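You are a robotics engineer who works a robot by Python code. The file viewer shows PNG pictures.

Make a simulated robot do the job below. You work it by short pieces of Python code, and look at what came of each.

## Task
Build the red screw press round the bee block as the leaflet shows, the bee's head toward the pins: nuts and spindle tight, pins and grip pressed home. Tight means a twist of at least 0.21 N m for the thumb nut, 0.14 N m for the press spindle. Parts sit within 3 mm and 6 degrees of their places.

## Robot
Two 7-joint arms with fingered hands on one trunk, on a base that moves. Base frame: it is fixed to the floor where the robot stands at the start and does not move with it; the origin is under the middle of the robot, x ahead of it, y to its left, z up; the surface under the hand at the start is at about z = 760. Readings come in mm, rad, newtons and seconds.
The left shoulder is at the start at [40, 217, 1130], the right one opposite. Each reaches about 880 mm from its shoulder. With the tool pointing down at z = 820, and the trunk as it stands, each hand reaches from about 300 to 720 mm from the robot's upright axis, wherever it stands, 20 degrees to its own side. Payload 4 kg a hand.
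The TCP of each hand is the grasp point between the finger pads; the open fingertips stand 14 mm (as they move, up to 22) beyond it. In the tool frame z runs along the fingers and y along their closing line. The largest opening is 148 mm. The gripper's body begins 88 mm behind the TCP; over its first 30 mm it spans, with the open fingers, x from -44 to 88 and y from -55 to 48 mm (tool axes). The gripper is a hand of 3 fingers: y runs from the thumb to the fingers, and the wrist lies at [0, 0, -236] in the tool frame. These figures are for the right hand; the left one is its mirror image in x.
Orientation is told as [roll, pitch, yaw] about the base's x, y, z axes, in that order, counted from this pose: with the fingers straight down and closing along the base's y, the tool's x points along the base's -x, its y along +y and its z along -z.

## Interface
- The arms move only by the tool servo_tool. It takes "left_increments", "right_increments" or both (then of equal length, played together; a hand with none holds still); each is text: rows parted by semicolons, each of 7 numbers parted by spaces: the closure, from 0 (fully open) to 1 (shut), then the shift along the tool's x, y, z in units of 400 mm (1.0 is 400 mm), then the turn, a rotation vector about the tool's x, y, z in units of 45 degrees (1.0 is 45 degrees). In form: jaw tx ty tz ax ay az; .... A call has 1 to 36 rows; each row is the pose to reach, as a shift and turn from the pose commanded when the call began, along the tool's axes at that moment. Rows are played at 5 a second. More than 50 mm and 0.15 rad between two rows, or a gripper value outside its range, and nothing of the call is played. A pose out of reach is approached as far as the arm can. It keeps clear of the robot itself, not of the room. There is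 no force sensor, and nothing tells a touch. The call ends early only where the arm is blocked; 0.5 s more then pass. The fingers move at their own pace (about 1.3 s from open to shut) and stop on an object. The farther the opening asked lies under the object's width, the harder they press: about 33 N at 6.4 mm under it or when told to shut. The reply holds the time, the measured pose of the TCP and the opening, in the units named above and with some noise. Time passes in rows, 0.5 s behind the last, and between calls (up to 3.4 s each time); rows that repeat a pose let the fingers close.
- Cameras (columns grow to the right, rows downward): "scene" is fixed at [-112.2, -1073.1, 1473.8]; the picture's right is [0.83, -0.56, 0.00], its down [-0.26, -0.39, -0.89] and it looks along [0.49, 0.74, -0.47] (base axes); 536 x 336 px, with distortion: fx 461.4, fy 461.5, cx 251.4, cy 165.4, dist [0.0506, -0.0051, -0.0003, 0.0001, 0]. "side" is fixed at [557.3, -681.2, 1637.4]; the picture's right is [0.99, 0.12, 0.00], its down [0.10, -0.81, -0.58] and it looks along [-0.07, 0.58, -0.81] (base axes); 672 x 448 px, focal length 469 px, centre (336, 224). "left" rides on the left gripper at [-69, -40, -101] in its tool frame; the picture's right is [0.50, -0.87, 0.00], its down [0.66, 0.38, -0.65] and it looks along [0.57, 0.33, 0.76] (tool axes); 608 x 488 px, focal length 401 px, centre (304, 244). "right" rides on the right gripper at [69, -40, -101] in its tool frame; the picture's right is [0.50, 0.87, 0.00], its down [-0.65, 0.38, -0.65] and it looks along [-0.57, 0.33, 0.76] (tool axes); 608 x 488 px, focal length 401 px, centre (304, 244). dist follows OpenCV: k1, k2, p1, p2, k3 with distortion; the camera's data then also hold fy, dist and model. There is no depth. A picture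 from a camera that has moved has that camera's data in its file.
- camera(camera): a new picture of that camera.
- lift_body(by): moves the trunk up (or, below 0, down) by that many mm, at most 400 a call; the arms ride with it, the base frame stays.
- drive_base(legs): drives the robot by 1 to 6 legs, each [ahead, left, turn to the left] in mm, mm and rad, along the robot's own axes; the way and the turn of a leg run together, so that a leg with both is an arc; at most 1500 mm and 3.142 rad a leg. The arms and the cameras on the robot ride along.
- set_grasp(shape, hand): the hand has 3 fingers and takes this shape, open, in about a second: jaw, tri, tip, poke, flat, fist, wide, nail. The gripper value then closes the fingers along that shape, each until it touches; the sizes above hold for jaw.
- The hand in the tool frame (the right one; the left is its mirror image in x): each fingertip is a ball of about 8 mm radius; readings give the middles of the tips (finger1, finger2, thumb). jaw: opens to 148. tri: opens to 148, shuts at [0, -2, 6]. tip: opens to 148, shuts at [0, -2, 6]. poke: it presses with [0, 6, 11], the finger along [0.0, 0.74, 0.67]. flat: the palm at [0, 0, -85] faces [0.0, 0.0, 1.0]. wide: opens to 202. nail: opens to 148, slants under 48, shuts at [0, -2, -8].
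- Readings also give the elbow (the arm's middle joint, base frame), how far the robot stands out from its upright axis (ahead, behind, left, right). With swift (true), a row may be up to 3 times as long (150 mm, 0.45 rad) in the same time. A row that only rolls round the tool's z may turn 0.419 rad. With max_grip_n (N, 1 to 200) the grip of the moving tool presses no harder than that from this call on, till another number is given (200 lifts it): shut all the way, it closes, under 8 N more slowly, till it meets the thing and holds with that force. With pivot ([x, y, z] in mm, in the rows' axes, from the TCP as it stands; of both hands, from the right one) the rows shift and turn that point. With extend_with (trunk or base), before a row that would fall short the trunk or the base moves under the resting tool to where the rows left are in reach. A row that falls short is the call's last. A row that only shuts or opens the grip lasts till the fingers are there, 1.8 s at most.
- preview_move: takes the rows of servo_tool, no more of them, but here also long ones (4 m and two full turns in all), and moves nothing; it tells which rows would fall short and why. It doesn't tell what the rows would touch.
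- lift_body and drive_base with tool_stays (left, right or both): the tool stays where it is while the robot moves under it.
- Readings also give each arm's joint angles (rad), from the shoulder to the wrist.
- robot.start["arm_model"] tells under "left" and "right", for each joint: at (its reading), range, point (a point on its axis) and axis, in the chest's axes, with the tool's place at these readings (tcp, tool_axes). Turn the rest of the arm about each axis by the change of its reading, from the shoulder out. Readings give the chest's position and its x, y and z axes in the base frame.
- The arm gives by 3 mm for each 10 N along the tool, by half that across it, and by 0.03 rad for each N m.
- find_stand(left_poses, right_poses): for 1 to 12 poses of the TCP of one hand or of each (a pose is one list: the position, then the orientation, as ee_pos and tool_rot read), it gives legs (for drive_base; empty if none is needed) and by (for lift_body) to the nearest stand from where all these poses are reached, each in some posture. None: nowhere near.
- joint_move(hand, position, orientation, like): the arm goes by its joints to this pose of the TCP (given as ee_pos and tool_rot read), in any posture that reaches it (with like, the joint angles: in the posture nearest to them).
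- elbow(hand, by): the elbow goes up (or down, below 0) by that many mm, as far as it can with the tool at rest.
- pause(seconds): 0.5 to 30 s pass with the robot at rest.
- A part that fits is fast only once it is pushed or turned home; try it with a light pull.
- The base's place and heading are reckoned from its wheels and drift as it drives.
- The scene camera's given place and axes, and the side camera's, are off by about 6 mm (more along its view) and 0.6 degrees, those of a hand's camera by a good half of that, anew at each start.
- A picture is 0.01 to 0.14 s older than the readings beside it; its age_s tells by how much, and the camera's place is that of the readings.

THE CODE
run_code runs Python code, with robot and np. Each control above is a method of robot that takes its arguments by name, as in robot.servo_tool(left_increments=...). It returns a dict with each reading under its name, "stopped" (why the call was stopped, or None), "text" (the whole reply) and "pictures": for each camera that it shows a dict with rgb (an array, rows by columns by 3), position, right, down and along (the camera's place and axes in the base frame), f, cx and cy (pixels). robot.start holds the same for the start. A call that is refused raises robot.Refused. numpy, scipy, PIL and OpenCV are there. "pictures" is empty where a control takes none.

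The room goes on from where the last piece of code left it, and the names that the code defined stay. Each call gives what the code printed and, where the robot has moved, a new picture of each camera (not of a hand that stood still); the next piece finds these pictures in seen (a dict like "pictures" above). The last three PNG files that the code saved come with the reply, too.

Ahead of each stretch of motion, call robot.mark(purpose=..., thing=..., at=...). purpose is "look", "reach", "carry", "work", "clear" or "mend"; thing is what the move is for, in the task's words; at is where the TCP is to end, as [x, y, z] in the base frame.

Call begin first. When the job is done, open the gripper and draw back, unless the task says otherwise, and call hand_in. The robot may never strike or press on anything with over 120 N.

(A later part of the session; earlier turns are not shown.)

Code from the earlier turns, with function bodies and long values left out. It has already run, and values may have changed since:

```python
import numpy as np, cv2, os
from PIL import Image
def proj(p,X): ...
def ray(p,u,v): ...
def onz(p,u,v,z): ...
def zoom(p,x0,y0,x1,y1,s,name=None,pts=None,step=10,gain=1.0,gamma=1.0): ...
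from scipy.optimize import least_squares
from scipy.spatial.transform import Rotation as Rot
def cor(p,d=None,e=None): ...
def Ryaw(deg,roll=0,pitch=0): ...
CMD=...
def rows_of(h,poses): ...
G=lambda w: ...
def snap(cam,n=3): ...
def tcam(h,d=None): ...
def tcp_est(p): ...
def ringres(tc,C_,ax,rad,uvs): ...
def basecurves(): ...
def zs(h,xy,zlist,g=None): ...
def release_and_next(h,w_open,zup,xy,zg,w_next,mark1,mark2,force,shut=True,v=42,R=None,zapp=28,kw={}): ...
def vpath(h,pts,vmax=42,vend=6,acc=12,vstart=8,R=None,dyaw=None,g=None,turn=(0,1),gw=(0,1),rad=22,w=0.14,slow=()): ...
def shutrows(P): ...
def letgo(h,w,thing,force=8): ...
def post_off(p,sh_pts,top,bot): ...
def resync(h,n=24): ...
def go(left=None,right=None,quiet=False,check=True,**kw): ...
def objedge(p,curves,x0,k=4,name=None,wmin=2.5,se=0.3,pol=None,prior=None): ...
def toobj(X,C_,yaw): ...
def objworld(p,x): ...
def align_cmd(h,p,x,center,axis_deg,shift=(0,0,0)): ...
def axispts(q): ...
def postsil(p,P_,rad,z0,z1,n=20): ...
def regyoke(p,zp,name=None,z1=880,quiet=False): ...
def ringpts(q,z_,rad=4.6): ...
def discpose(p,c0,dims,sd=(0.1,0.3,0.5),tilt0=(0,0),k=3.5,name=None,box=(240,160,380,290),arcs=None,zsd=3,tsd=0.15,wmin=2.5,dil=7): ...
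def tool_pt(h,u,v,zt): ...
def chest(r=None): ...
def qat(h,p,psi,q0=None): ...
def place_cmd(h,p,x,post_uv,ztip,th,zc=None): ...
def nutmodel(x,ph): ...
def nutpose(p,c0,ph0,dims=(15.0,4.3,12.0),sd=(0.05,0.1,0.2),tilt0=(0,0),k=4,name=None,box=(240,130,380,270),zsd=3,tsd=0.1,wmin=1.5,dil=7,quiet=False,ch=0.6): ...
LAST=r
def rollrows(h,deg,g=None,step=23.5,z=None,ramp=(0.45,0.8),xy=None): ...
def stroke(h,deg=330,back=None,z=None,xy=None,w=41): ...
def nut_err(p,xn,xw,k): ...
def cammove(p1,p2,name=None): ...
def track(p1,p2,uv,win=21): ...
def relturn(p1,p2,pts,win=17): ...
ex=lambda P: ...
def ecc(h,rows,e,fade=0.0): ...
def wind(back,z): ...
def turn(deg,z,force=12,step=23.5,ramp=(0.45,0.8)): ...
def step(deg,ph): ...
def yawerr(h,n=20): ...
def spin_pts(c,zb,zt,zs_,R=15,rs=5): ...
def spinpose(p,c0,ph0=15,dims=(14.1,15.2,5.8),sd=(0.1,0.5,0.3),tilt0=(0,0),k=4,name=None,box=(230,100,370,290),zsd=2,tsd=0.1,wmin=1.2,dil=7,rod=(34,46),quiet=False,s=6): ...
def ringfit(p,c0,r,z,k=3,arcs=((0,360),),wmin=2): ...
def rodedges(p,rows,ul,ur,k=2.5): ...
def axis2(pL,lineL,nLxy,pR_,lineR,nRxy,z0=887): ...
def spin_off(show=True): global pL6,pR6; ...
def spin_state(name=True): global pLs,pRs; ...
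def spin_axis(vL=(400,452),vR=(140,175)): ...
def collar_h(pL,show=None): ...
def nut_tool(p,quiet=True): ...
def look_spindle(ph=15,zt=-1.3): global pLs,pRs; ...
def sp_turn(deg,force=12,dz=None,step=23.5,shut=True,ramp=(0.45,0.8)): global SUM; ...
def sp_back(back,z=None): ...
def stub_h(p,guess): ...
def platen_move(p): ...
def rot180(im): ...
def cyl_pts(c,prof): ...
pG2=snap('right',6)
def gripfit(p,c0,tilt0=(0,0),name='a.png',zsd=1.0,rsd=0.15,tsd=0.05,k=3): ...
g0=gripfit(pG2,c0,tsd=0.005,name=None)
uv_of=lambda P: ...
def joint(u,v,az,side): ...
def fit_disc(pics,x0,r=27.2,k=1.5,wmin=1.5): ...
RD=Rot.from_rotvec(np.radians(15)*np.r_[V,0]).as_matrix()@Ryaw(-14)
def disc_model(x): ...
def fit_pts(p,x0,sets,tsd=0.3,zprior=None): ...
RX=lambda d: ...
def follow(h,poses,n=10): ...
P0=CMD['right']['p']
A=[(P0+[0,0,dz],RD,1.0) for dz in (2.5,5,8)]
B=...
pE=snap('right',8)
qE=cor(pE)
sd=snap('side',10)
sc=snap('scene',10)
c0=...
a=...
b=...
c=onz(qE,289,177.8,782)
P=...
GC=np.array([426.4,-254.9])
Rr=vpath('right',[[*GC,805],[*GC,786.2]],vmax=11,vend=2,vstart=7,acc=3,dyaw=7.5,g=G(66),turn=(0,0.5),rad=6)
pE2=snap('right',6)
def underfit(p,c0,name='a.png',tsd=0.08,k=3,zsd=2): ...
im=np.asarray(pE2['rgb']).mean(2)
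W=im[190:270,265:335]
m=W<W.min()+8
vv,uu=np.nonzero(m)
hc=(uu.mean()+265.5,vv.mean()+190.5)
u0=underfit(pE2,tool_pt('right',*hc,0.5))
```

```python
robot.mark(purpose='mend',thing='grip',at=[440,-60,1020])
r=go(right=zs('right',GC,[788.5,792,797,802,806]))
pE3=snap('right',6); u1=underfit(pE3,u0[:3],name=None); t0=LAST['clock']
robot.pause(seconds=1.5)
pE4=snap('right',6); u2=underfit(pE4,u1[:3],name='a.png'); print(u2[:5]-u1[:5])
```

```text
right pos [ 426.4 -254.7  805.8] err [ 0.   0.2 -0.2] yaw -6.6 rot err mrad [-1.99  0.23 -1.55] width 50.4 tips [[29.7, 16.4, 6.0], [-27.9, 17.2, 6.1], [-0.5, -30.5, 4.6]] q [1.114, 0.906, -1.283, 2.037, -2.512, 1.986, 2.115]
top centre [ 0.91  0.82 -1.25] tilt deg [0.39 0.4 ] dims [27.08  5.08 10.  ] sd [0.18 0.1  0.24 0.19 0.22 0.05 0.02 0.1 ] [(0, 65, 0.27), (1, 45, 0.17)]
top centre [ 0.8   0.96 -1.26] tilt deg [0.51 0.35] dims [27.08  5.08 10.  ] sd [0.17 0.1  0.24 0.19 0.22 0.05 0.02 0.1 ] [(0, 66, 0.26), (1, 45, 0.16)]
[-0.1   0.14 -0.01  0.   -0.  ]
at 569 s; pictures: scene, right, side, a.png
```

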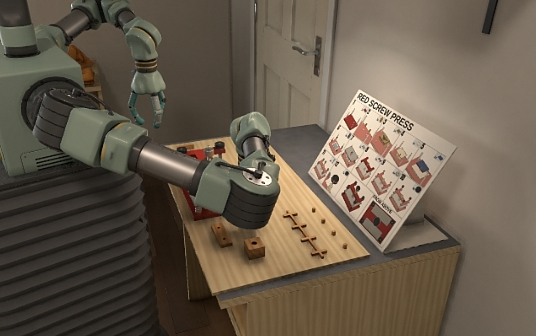

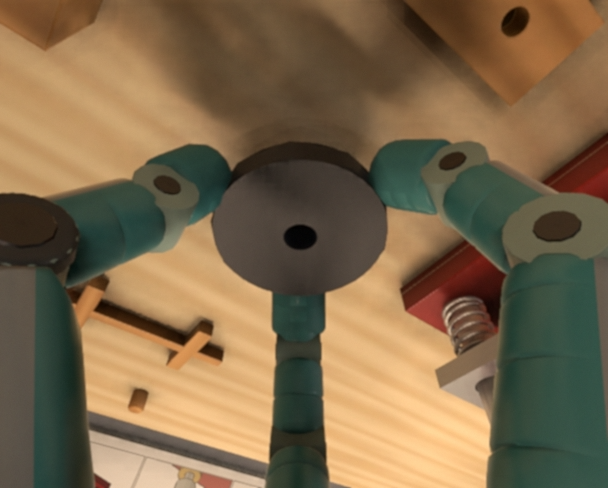

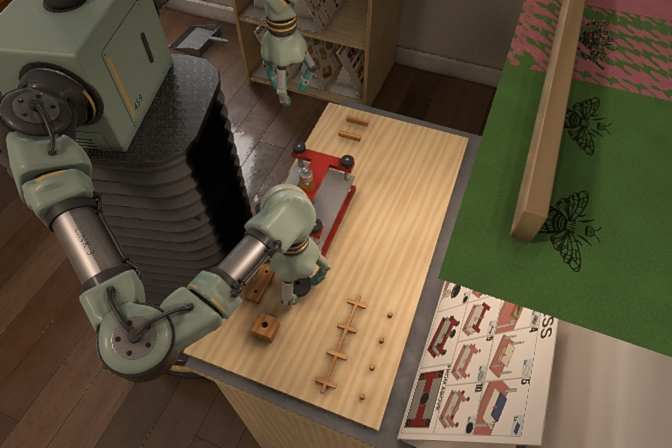

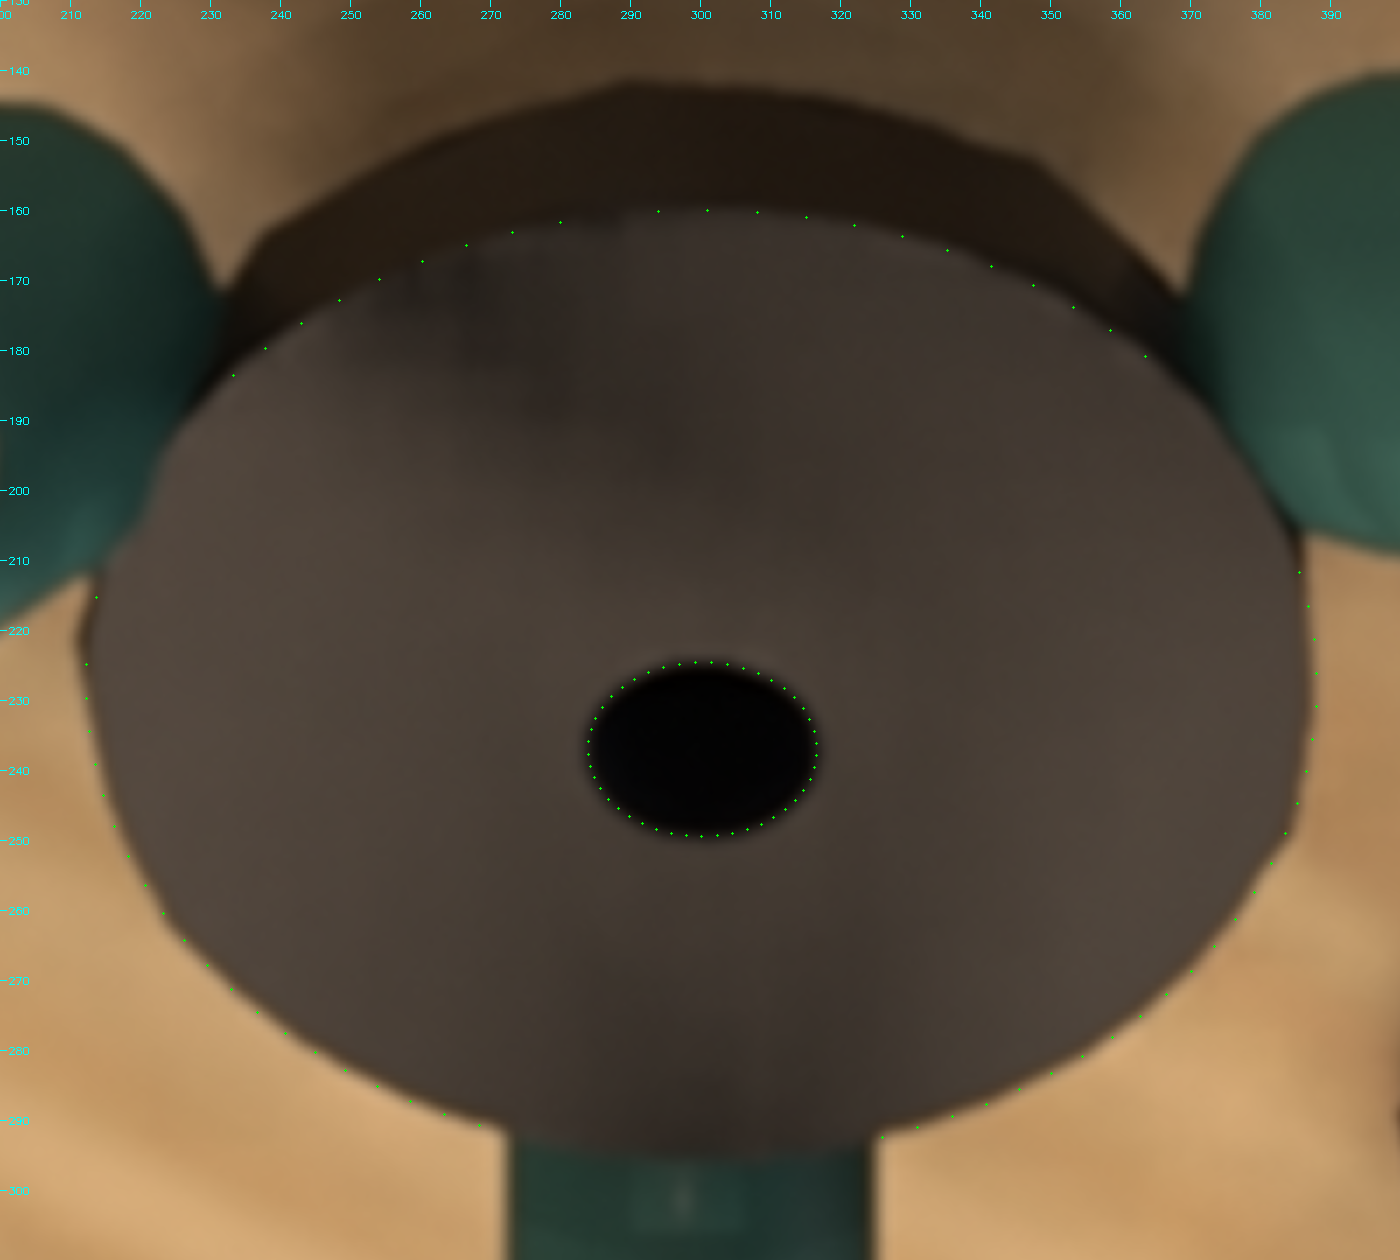

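```python
RR=RX(90)@CMD['right']['R']; RL=RX(-90)@Ryaw(126.5)
HPR=np.array([450,-50,1030.]); dc=HPR+RR@np.r_[u2[0],u2[1]-1.0,u2[2]+5]; HPL=dc-RL@np.array([0,0,5.3]); print(dc,HPL,RR[:,2],RL[:,2])
Rr=vpath('right',[[430,-255,900],[445,-190,1030],HPR],vmax=28,vend=5,vstart=8,acc=6,R=RR,turn=(0.15,0.92),rad=60,w=0.11)
L=vpath('left',[[375,150,1030],HPL+[0,35,0]],vmax=22,vend=4,vstart=5,acc=5,R=RL,g=G(74),turn=(0.1,0.9),gw=(0.2,0.7),rad=50,w=0.10)
print(len(Rr),len(L),[np.round(a[0]).tolist() for a in Rr[::2]],[np.round(a[0]).tolist() for a in L[::2]])
n=max(len(L),len(Rr)); L+= [L[-1]]*(n-len(L)); Rr+=[Rr[-1]]*(n-len(Rr))
print(robot.preview_move(left_increments=rows_of('left',L+[(HPL,RL,G(74))]),right_increments=rows_of('right',Rr+[Rr[-1]]))['text'])
```

```text
[ 449.2   -46.26 1030.05] [ 449.2   -40.96 1030.05] [ 0.  1. -0.] [ 0. -1. -0.]
20 21 [[427.0, -255.0, 817.0], [428.0, -255.0, 856.0], [431.0, -251.0, 895.0], [434.0, -238.0, 932.0], [438.0, -221.0, 968.0], [442.0, -201.0, 1001.0], [445.0, -169.0, 1023.0], [447.0, -131.0, 1030.0], [449.0, -91.0, 1030.0], [450.0, -58.0, 1030.0]] [[348.0, 150.0, 957.0], [356.0, 150.0, 980.0], [365.0, 149.0, 1003.0], [377.0, 139.0, 1021.0], [389.0, 120.0, 1029.0], [400.0, 98.0, 1030.0], [410.0, 76.0, 1030.0], [420.0, 54.0, 1030.0], [431.0, 32.0, 1030.0], [442.0, 10.0, 1030.0], [449.0, -6.0, 1030.0]]
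every row is in reach
left fingertips at the last pose, as now bent (base frame): [[421.0, -47.0, 1019.0], [453.0, -47.0, 1060.0], [474.0, -46.0, 1013.0]]
right fingertips at the last pose, as now bent (base frame): [[423.0, -45.0, 1050.0], [480.0, -44.0, 1043.0], [447.0, -45.0, 999.0]]
at 569 s; pictures: scene, side
```

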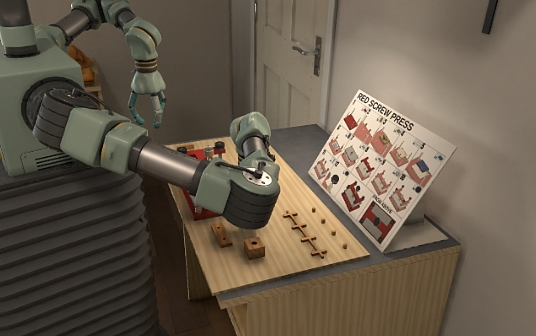

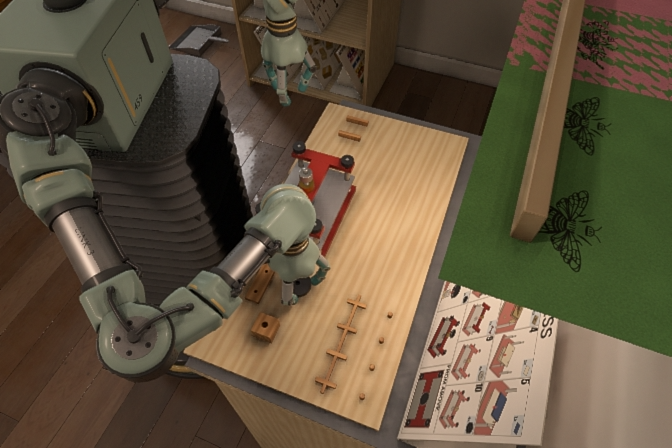

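```python
robot.mark(purpose='mend',thing='grip',at=[450,-50,1030])
r=go(left=L,right=Rr,max_grip_n=10)
pH=snap('right',6); pHL=snap('left',6); u3=underfit(pH,u2[:3],name=None)
zoom(pHL,180,60,430,290,4,'a.png',gain=1.8,gamma=0.8)
print(tcp_est(pH)[0]-CMD['right']['p'],tcp_est(pHL)[0]-CMD['left']['p'])
```

```text
left pos [ 448.5   -5.2 1030.6] err [-0.7   0.76  0.55] yaw 179.7 rot err mrad [-0.71  2.75 -5.56] width 72.7 tips [[-38.5, 21.7, 6.3], [37.5, 21.5, 6.1], [-0.3, -44.1, 5.5]] q [1.0, 0.78, -1.122, 1.939, -0.792, 0.646, 0.778]
right pos [ 451.   -48.4 1030.8] err [1.  1.6 0.8] yaw 0.1 rot err mrad [-3.77  1.55  2.43] width 50.3 tips [[29.7, 16.4, 6.0], [-28.1, 16.3, 5.6], [-0.5, -30.5, 4.6]] q [0.618, 0.627, -0.459, 1.916, -1.361, 1.183, 2.011]
top centre [ 1.09  0.95 -1.23] tilt deg [0.32 0.63] dims [27.08  5.09 10.  ] sd [0.22 0.12 0.3  0.19 0.27 0.05 0.02 0.1 ] [(0, 48, 0.15), (1, 45, 0.15)]
[ 1.57 -0.53 -0.48] [-0.39  0.28  0.81]
at 574 s; pictures: scene, right, left, side, a.png
```

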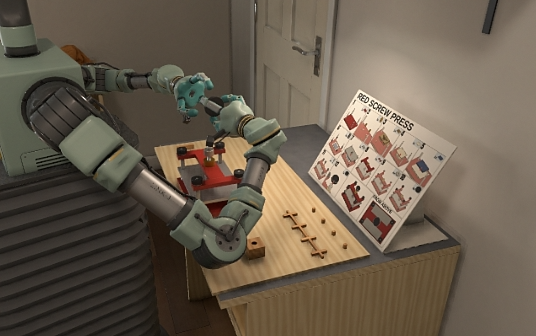

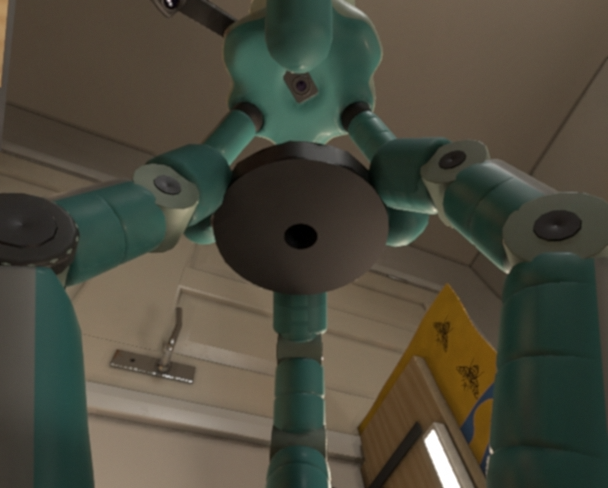

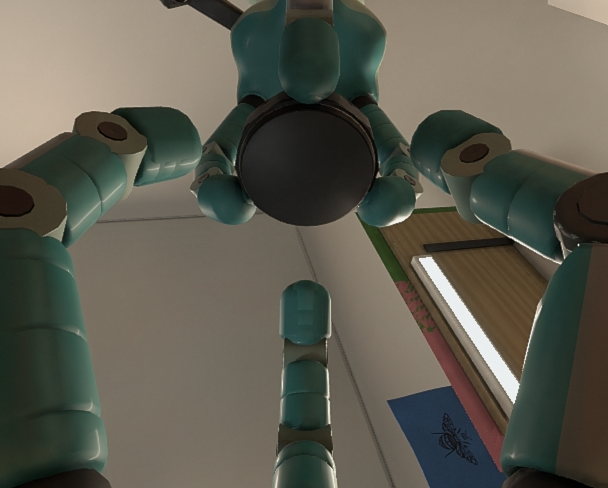

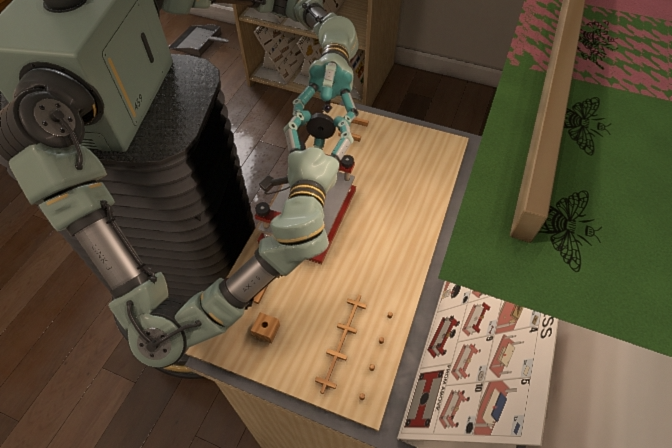

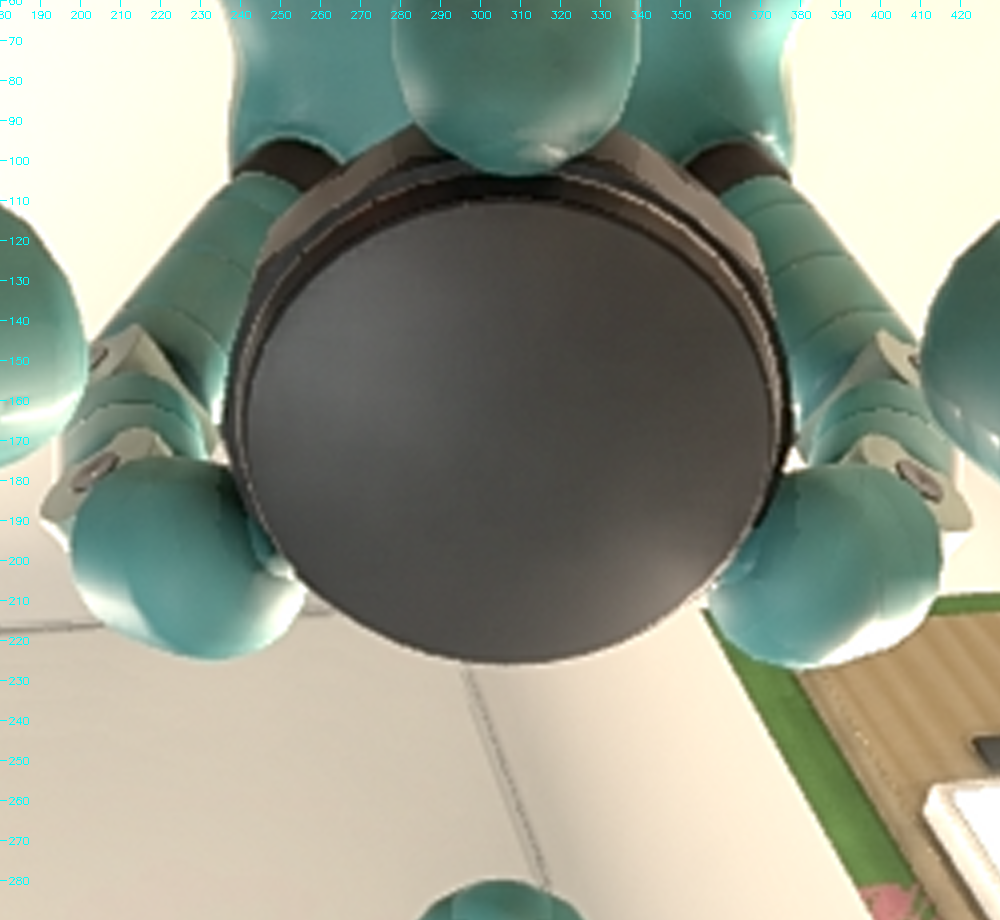

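```python
def capfit(p,c0,name='a.png',tsd=0.03,k=3,zsd=2,box=(220,80,400,250),tilt0=(0,0),rsd=0.1):
    return discpose(p,c0,(24.6,5,3.0),sd=(rsd,0.01,0.01),tilt0=tilt0,k=k,name=name,box=box,arcs=[(0,0,-180,180)],zsd=zsd,tsd=tsd,wmin=0.8)
def in_left(pR_,pL_,u):
    Tr,Rr_=tcp_est(pR_); Tl,Rl_=tcp_est(pL_); n=Rot.from_rotvec([u[3],u[4],0]).apply([0,0,1])
    cap=Rl_.T@(Tr+Rr_@(u[:3]+13.1*n)-Tl); ax=Rl_.T@(Rr_@-n); return cap,ax
cap,ax=in_left(pH,pHL,u3); print('cap by arms',cap,np.degrees(ax))
pts=np.array([(308,110),(241.5,165),(307,225.6),(373,165),(260,209),(355,209)])
for z in (29,31,33,35):
    P=np.array([tool_pt('left',u,v,z) for u,v in pts]); s=least_squares(lambda x:np.linalg.norm(P[:,:2]-x[:2],axis=1)-x[2],[0,0,25]); print(z,s.x,s.fun.round(1))
    if z==33: c0=np.r_[s.x[:2],z]
k0=capfit(pHL,c0,k=2)
```

```text
cap by arms [ 0.79 -1.55 32.98] [ 0.99 -0.48 57.29]
29 [ 0.08 -0.5  24.54] [ 0.1 -0.1 -0.2 -0.2  0.1  0.3]
31 [ 1.13  0.09 24.92] [ 0.1 -0.1 -0.2 -0.2  0.1  0.3]
33 [ 2.19  0.68 25.3 ] [ 0.1 -0.1 -0.2 -0.2  0.1  0.3]
35 [ 3.25  1.27 25.68] [ 0.1 -0.1 -0.2 -0.2  0.1  0.3]
top centre [ 0.22 -0.56 29.01] tilt deg [-0.48 -0.63] dims [24.66  5.    3.  ] sd [0.31 0.18 0.62 0.4  0.38 0.1  0.01 0.01] [(0, 70, 0.22)]
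at 574 s; pictures: a.png
```

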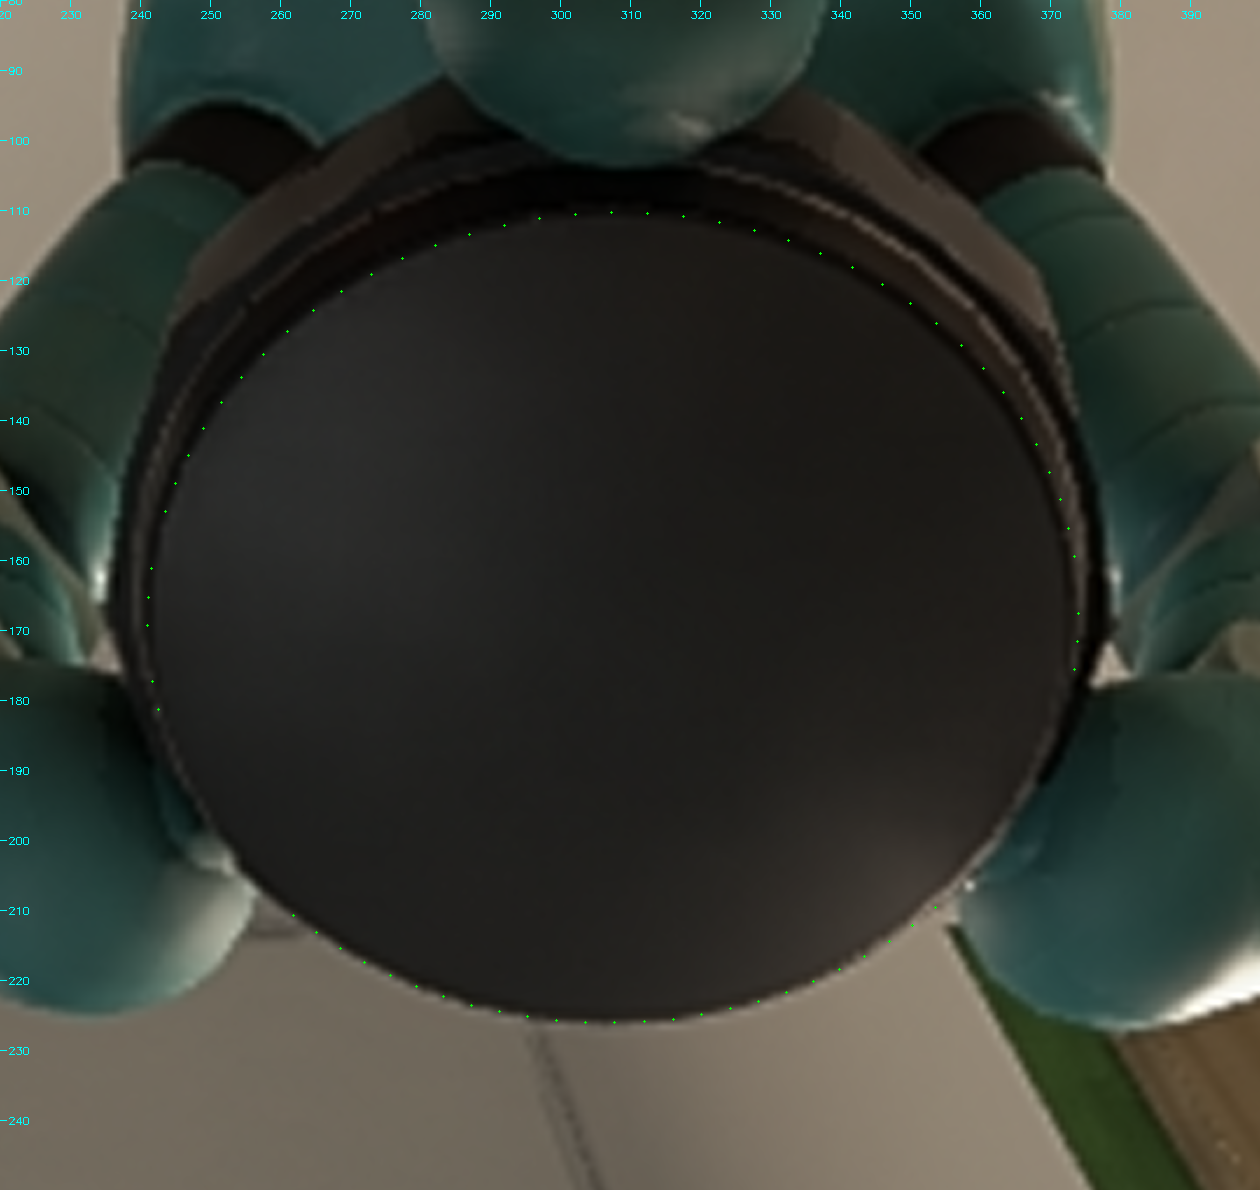

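```python
c=CMD['left']; P1=c['p']+c['R']@np.array([0.5,-0.6,32.2])
L=vpath('left',[P1],vmax=9,vend=2,vstart=5,acc=3,g=G(68))
robot.mark(purpose='mend',thing='grip',at=np.round(P1).tolist())
r=go(left=L,max_grip_n=10)
pH=snap('right',6); pHL=snap('left',6); u3=underfit(pH,u3[:3],name=None)
k1=capfit(pHL,[0,0,k0[2]-32.2],name=None,k=4); print('by arms',in_left(pH,pHL,u3)[0],'raw gap',LAST['left_ee_pos'][1]-LAST['right_ee_pos'][1])
Image.fromarray(np.hstack([zoom(pHL,190,90,420,330,3.5,None,gain=2.2,gamma=0.75),zoom(pH,190,90,420,330,3.5,None,gain=2.2,gamma=0.75)])).save('a.png')
```

```text
left pos [ 450.3  -37.3 1031.4] err [0.32 0.86 1.3 ] yaw 179.7 rot err mrad [-0.12  2.75 -4.76] width 67.3 tips [[-36.1, 20.7, 5.9], [36.3, 20.4, 5.8], [0.4, -42.5, 6.3]] q [1.038, 0.71, -1.175, 1.932, -0.82, 0.564, 0.845]
top centre [ 1.25  0.13 -1.71] tilt deg [-0.57  0.47] dims [27.08  5.09 10.  ] sd [0.19 0.11 0.27 0.2  0.24 0.05 0.02 0.1 ] [(0, 51, 0.21), (1, 45, 0.15)]
top centre [-2.39 -0.4  -3.44] tilt deg [ 0.44 -2.65] dims [24.61  5.    3.  ] sd [0.3  0.19 0.46 0.28 0.23 0.1  0.01 0.01] [(0, 66, 0.29)]
by arms [-1.77 -0.38  1.71] raw gap 11.5
at 575 s; pictures: scene, left, side, a.png
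```

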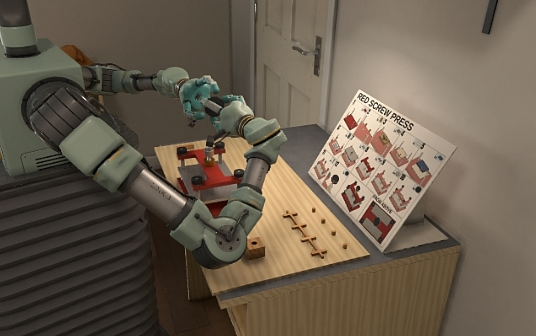

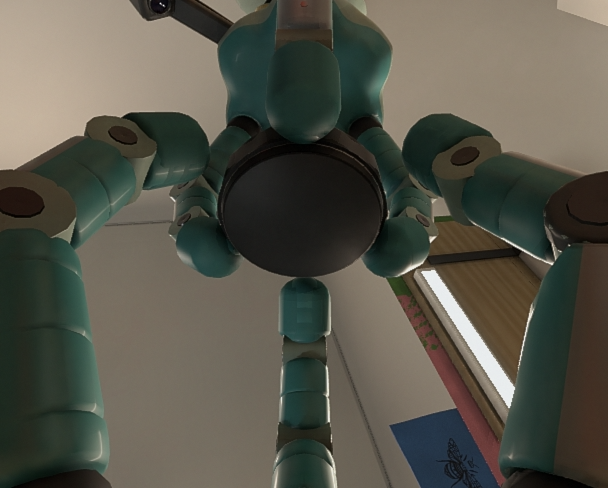

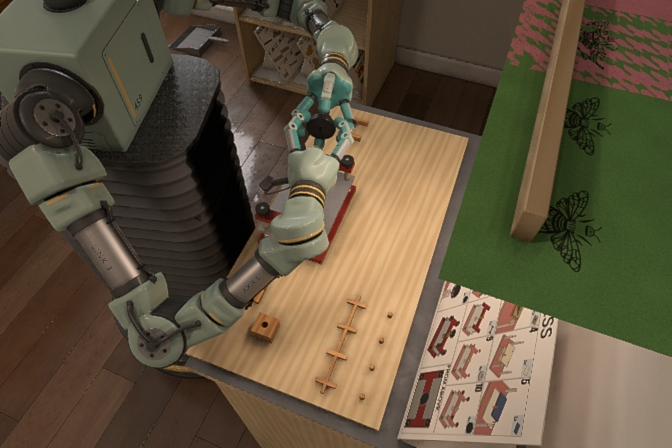

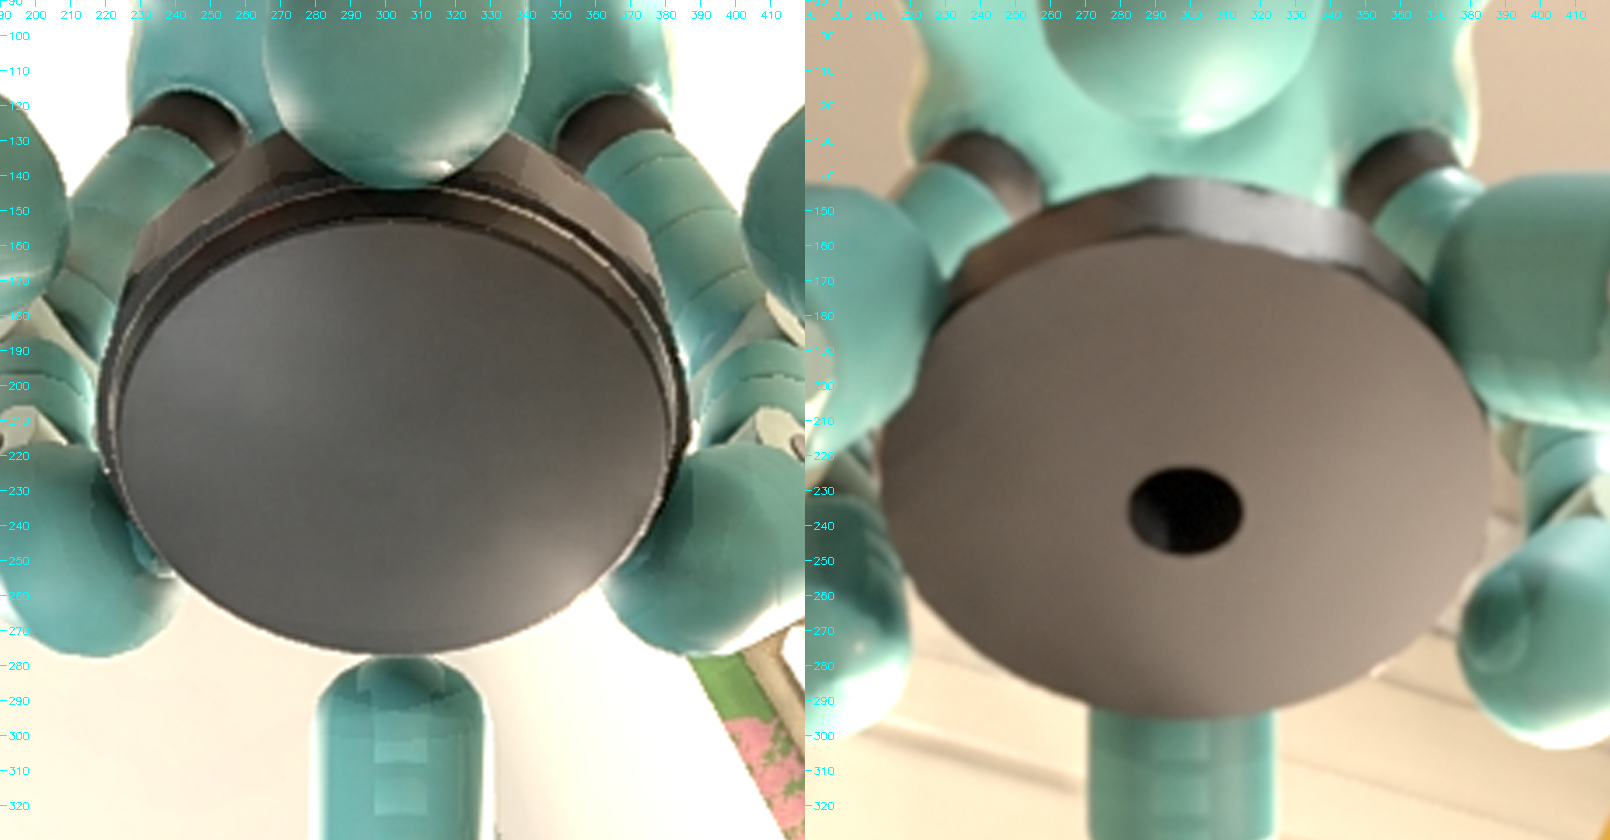

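```python
def ball_ring(tc,c,r):
    d=c-tc['position']; d/=np.linalg.norm(d); a=np.cross(d,[0,0,1]); a/=np.linalg.norm(a); b=np.cross(d,a); t=np.radians(np.arange(0,360,8.))
    return proj(tc,c+r*(np.cos(t)[:,None]*a+np.sin(t)[:,None]*b))
Tr,Rr_=tcp_est(pH); Tl,Rl_=tcp_est(pHL)
tR=np.array(LAST['right_fingertips']); tL=np.array(LAST['left_fingertips'])
print('gap by tcp_est',Tl-Tr)
RinL=np.array([Rl_.T@(Tr+Rr_@t-Tl) for t in tR]); LinR=np.array([Rr_.T@(Tl+Rl_@t-Tr) for t in tL]); print(RinL,LinR)
a=zoom(pHL,130,60,480,330,3.4,None,np.vstack([ball_ring(tcam('left'),c,9.5) for c in np.vstack([RinL,tL])]),gain=2.2,gamma=0.75)
b=zoom(pH,130,60,480,330,3.4,None,np.vstack([ball_ring(tcam('right'),c,9.5) for c in np.vstack([LinR,tR])]),gain=2.2,gamma=0.75)
Image.fromarray(a).save('a.png'); Image.fromarray(b).save('b.png')
```

```text
gap by tcp_est [-0.58 13.09  2.04]
[[ -2.01  32.23   7.13]
 [ 26.13 -17.23   8.08]
 [-28.51 -16.92   7.48]] [[ 36.83 -18.87   7.47]
 [  0.23  43.6    7.04]
 [-36.15 -19.03   6.74]]
at 575 s; pictures: a.png, b.png
```

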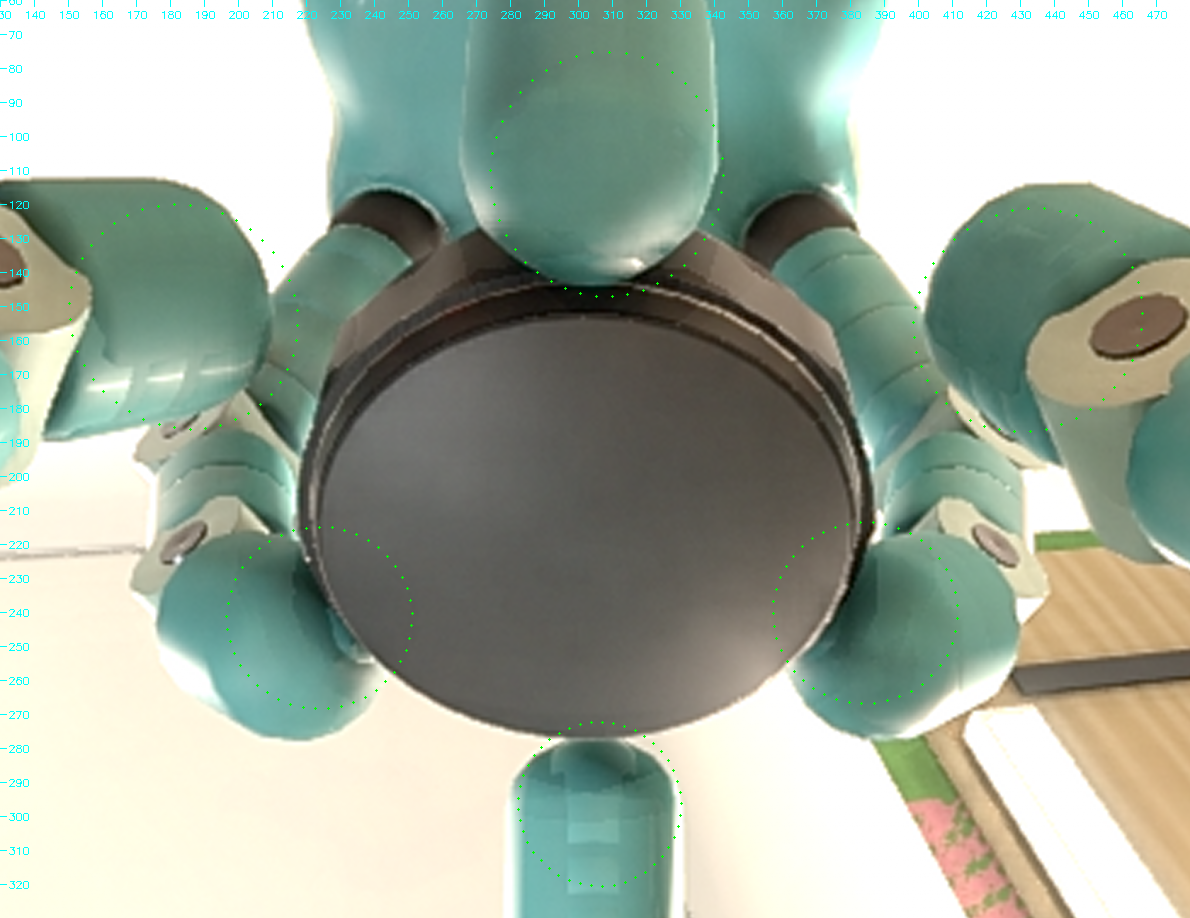

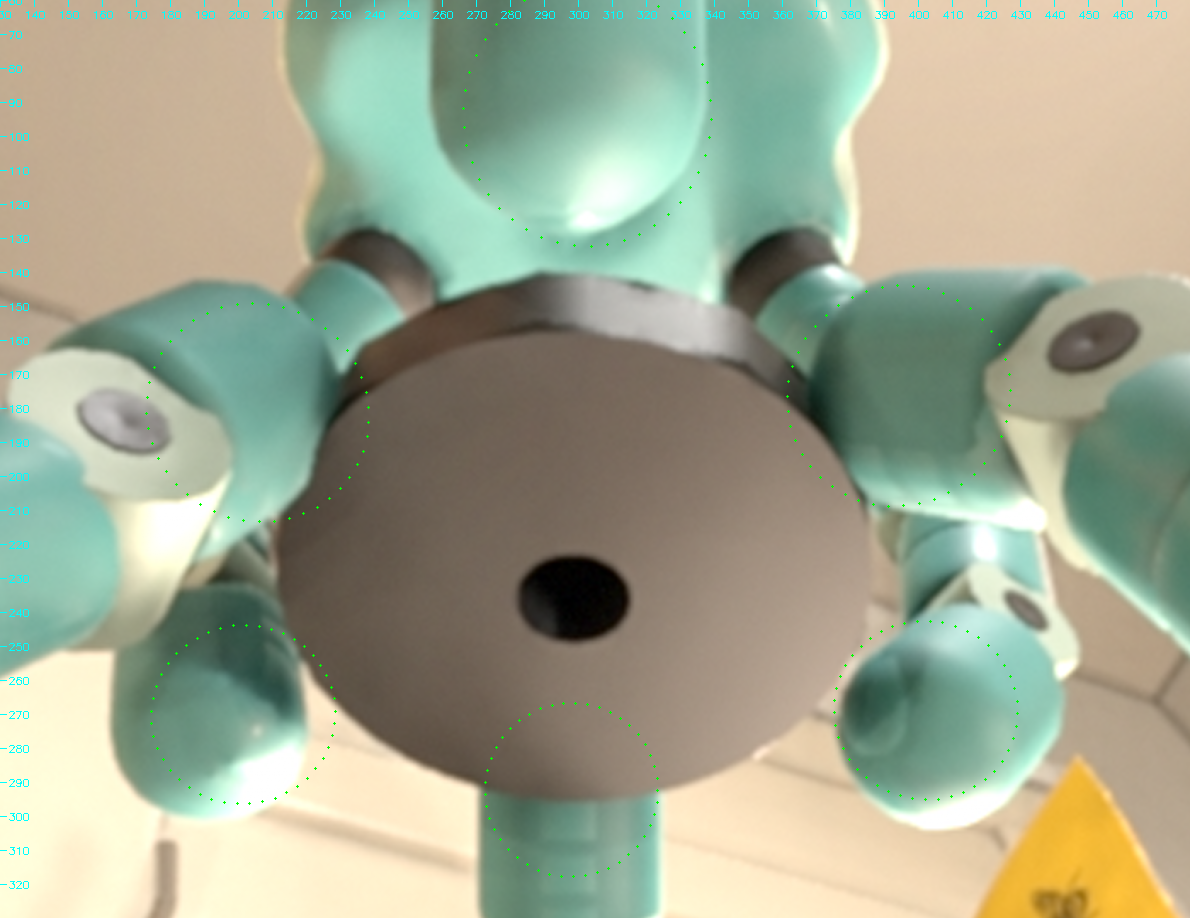

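```python
def on_cyl(h,u,v,c,r):
    tc=tcam(h); o=tc['position']; d=ray(tc,u,v); a=d[:2]@d[:2]; b=2*(o[:2]-c[:2])@d[:2]; cc=(o[:2]-c[:2])@(o[:2]-c[:2])-r*r
    t=(-b-np.sqrt(max(b*b-4*a*cc,0)))/(2*a); P=o+t*d; return round(P[2]-c[2],1),round(np.degrees(np.arctan2(*(P[:2]-c[:2])[::-1])),1)
print('right, far edge corners',[on_cyl('right',u,v,u2,27.8) for u,v in ((289.5,141),(348,152.5),(238,163))],'flat',on_cyl('right',319,144,u2,26.6))
print('left: rim',on_cyl('left',304,153,k1,24.6),'ring',on_cyl('left',330,148,k1,25.3),'band upper corners',[on_cyl('left',u,v,k1,27.8) for u,v in ((377,168),(331,139.5),(229,163))],'band lower corners',[on_cyl('left',u,v,k1,27.8) for u,v in ((373,154),(232,151))])
print('upright on board',[on_cyl('right',u,v,g0,27.8) for u,v in ((300,135.5),(247,146))],'rim in tool',g0[:3],'tcp z',tcp_est(pG2)[0][2])
zoom(pHL,210,110,400,230,8,'a.png',gain=3,gamma=0.75);
```

```text
right, far edge corners [(np.float64(9.7), np.float64(-36.1)), (np.float64(9.6), np.float64(0.1)), (np.float64(9.1), np.float64(-71.1))] flat (np.float64(11.0), np.float64(-18.0))
left: rim (np.float64(-0.8), np.float64(-149.8)) ring (np.float64(2.7), np.float64(-133.5)) band upper corners [(np.float64(1.9), np.float64(-102.1)), (np.float64(2.7), np.float64(-134.7)), (np.float64(6.7), np.float64(158.1))] band lower corners [(np.float64(9.6), np.float64(-102.6)), (np.float64(14.7), np.float64(157.2))]
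upright on board [(np.float64(4.0), np.float64(-24.0)), (np.float64(2.9), np.float64(-55.9))] rim in tool [ 0.76 -2.35  4.5 ] tcp z 786.3165642313779
at 575 s; pictures: a.png
```

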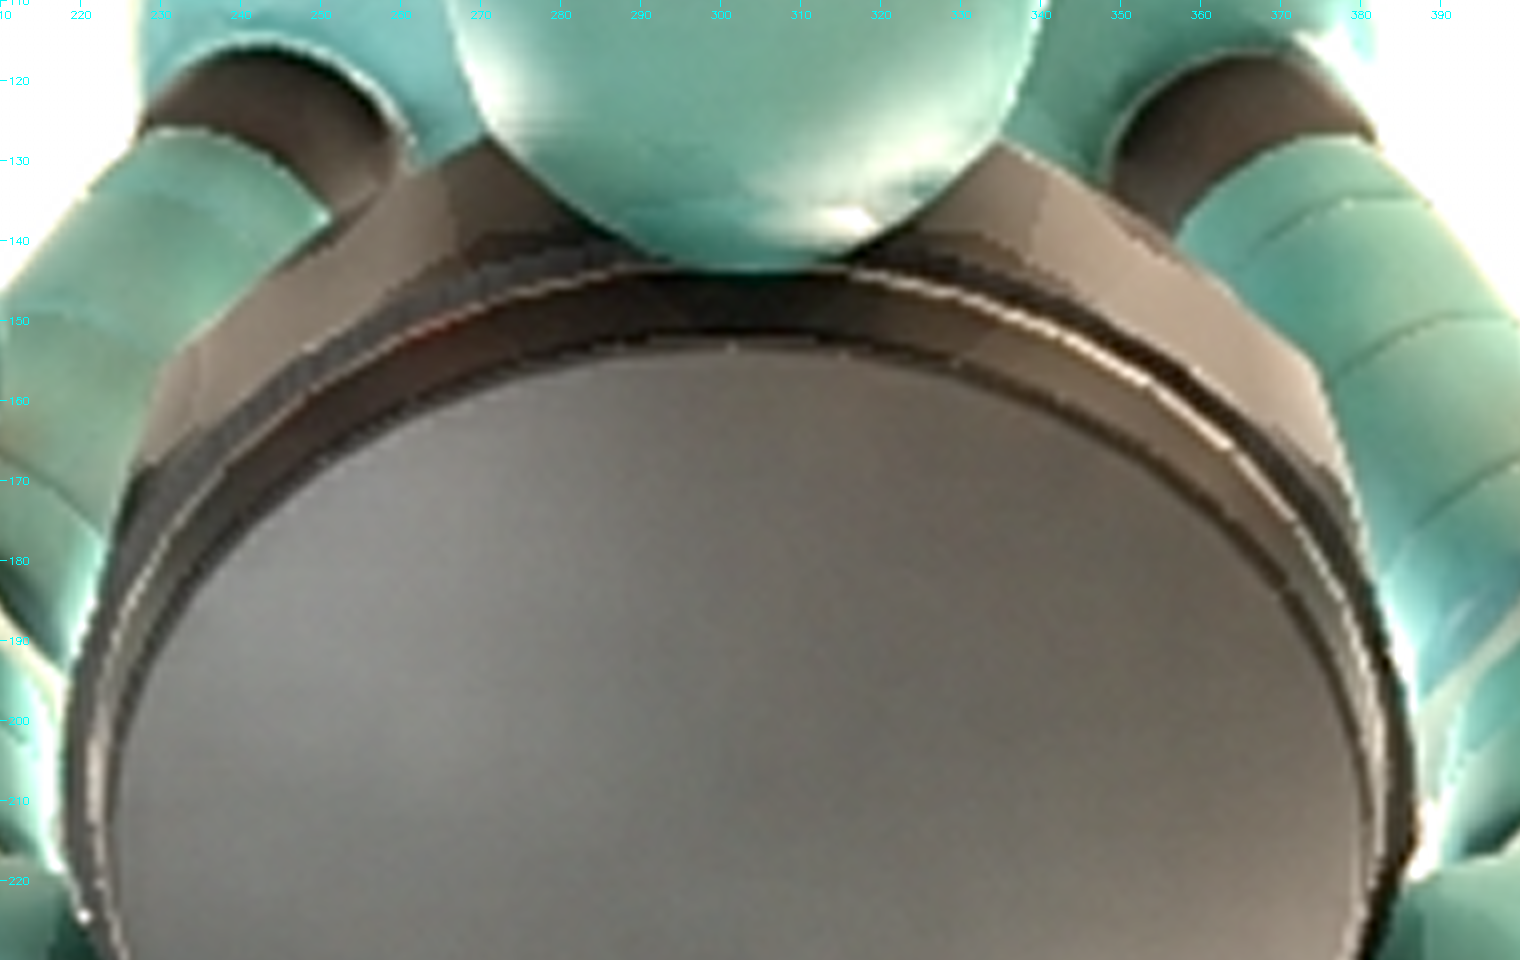

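```python
c=CMD['left']; P1=c['p']+c['R']@np.array([-1.7,-0.4,0.2])
r=go(left=[(P1,c['R'],c['g']),(P1,c['R'],c['g']),(P1,c['R'],1.0)],max_grip_n=10)
pH2=snap('right',6); pHL2=snap('left',6); u4=underfit(pH2,u3[:3],name=None); k2=capfit(pHL2,[-0.5,0,-3.4],name=None,k=4)
print(LAST['right_grip_width'],LAST['right_fingertips'])
Image.fromarray(np.hstack([zoom(pHL2,190,90,420,330,3.5,None,gain=2.2,gamma=0.75),zoom(pH2,190,90,420,330,3.5,None,gain=2.2,gamma=0.75)])).save('a.png')
```

```text
left pos [ 449.7  -37.2 1030.2] err [0.41 1.16 1.71] yaw 179.7 rot err mrad [-0.12  2.75 -4.76] width 50.1 tips [[-27.8, 16.7, 6.8], [29.1, 17.6, 5.8], [0.5, -32.1, 6.3]] q [1.035, 0.71, -1.178, 1.936, -0.82, 0.56, 0.845]
top centre [ 1.43  0.26 -1.86] tilt deg [-0.32  0.64] dims [27.08  5.09 10.  ] sd [0.21 0.12 0.31 0.19 0.27 0.05 0.02 0.1 ] [(0, 32, 0.14), (1, 45, 0.05)]
top centre [ 0.    0.72 -3.06] tilt deg [ 0.77 -1.18] dims [24.6  5.   3. ] sd [0.31 0.19 0.46 0.24 0.27 0.1  0.01 0.01] [(0, 60, 0.3)]
50.8 [[29.7, 16.4, 6.0], [-27.2, 15.9, 4.8], [-0.3, -30.6, 5.4]]
at 577 s; pictures: scene, left, side, a.png
```

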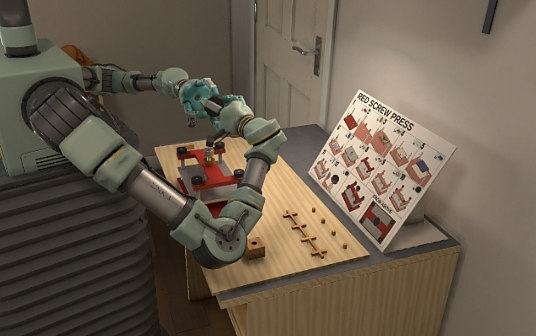

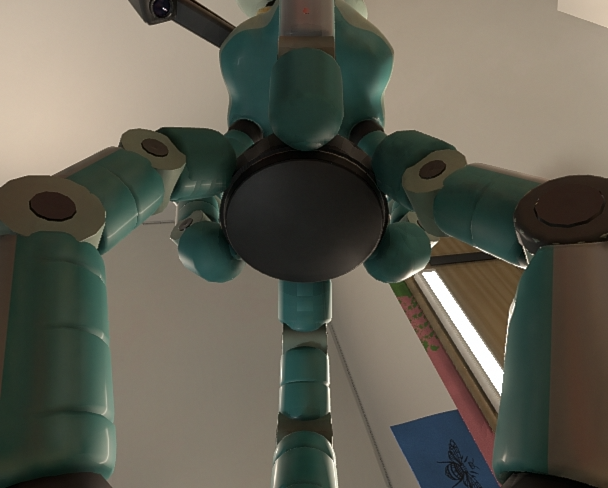

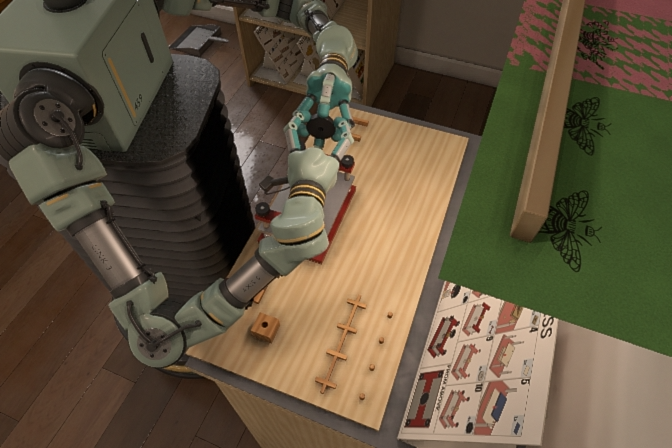

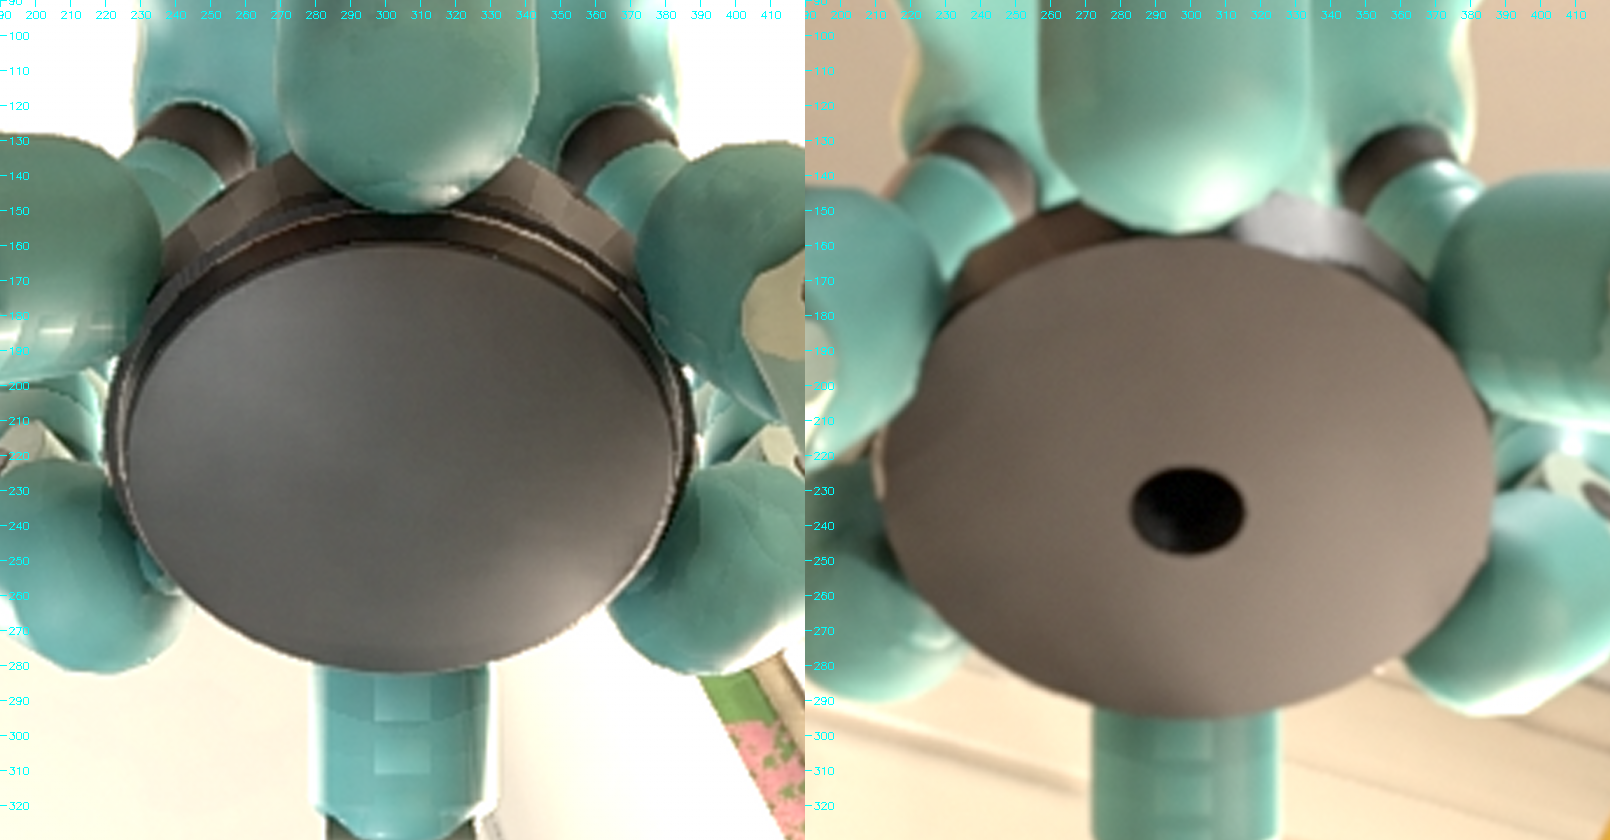

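```python
c=CMD['right']; robot.mark(purpose='mend',thing='grip',at=np.round(c['p']).tolist())
r=go(right=[(c['p'],c['R'],G(70))],max_grip_n=10)
pH3=snap('right',6); pHL3=snap('left',6); u5=underfit(pH3,u4[:3],name=None,k=5); k3=capfit(pHL3,k2[:3],name=None,k=4)
print(LAST['left_grip_width'],LAST['left_fingertips'])
Image.fromarray(np.hstack([zoom(pHL3,190,90,420,330,3.5,None,gain=2.2,gamma=0.75),zoom(pH3,190,90,420,330,3.5,None,gain=2.2,gamma=0.75)])).save('a.png')
```

```text
right pos [ 451.2  -48.8 1030.9] err [1.2 1.2 0.9] yaw 0.0 rot err mrad [-3.77  1.55  0.43] width 69.5 tips [[36.8, 21.3, 5.7], [-37.4, 20.6, 4.9], [0.2, -42.8, 6.0]] q [0.618, 0.628, -0.459, 1.916, -1.361, 1.183, 2.011]
top centre [ 1.33 -0.05 -0.77] tilt deg [-0.4   0.13] dims [27.07  5.1  10.  ] sd [0.19 0.11 0.27 0.19 0.24 0.05 0.02 0.1 ] [(0, 44, 0.23), (1, 45, 0.12)]
top centre [ 0.08  0.72 -2.82] tilt deg [ 0.47 -0.85] dims [24.6  5.   3. ] sd [0.31 0.19 0.46 0.25 0.27 0.1  0.01 0.01] [(0, 69, 0.25)]
50.1 [[-27.8, 16.7, 6.8], [29.1, 17.6, 5.8], [0.5, -32.1, 6.3]]
at 579 s; pictures: scene, right, side, a.png
```

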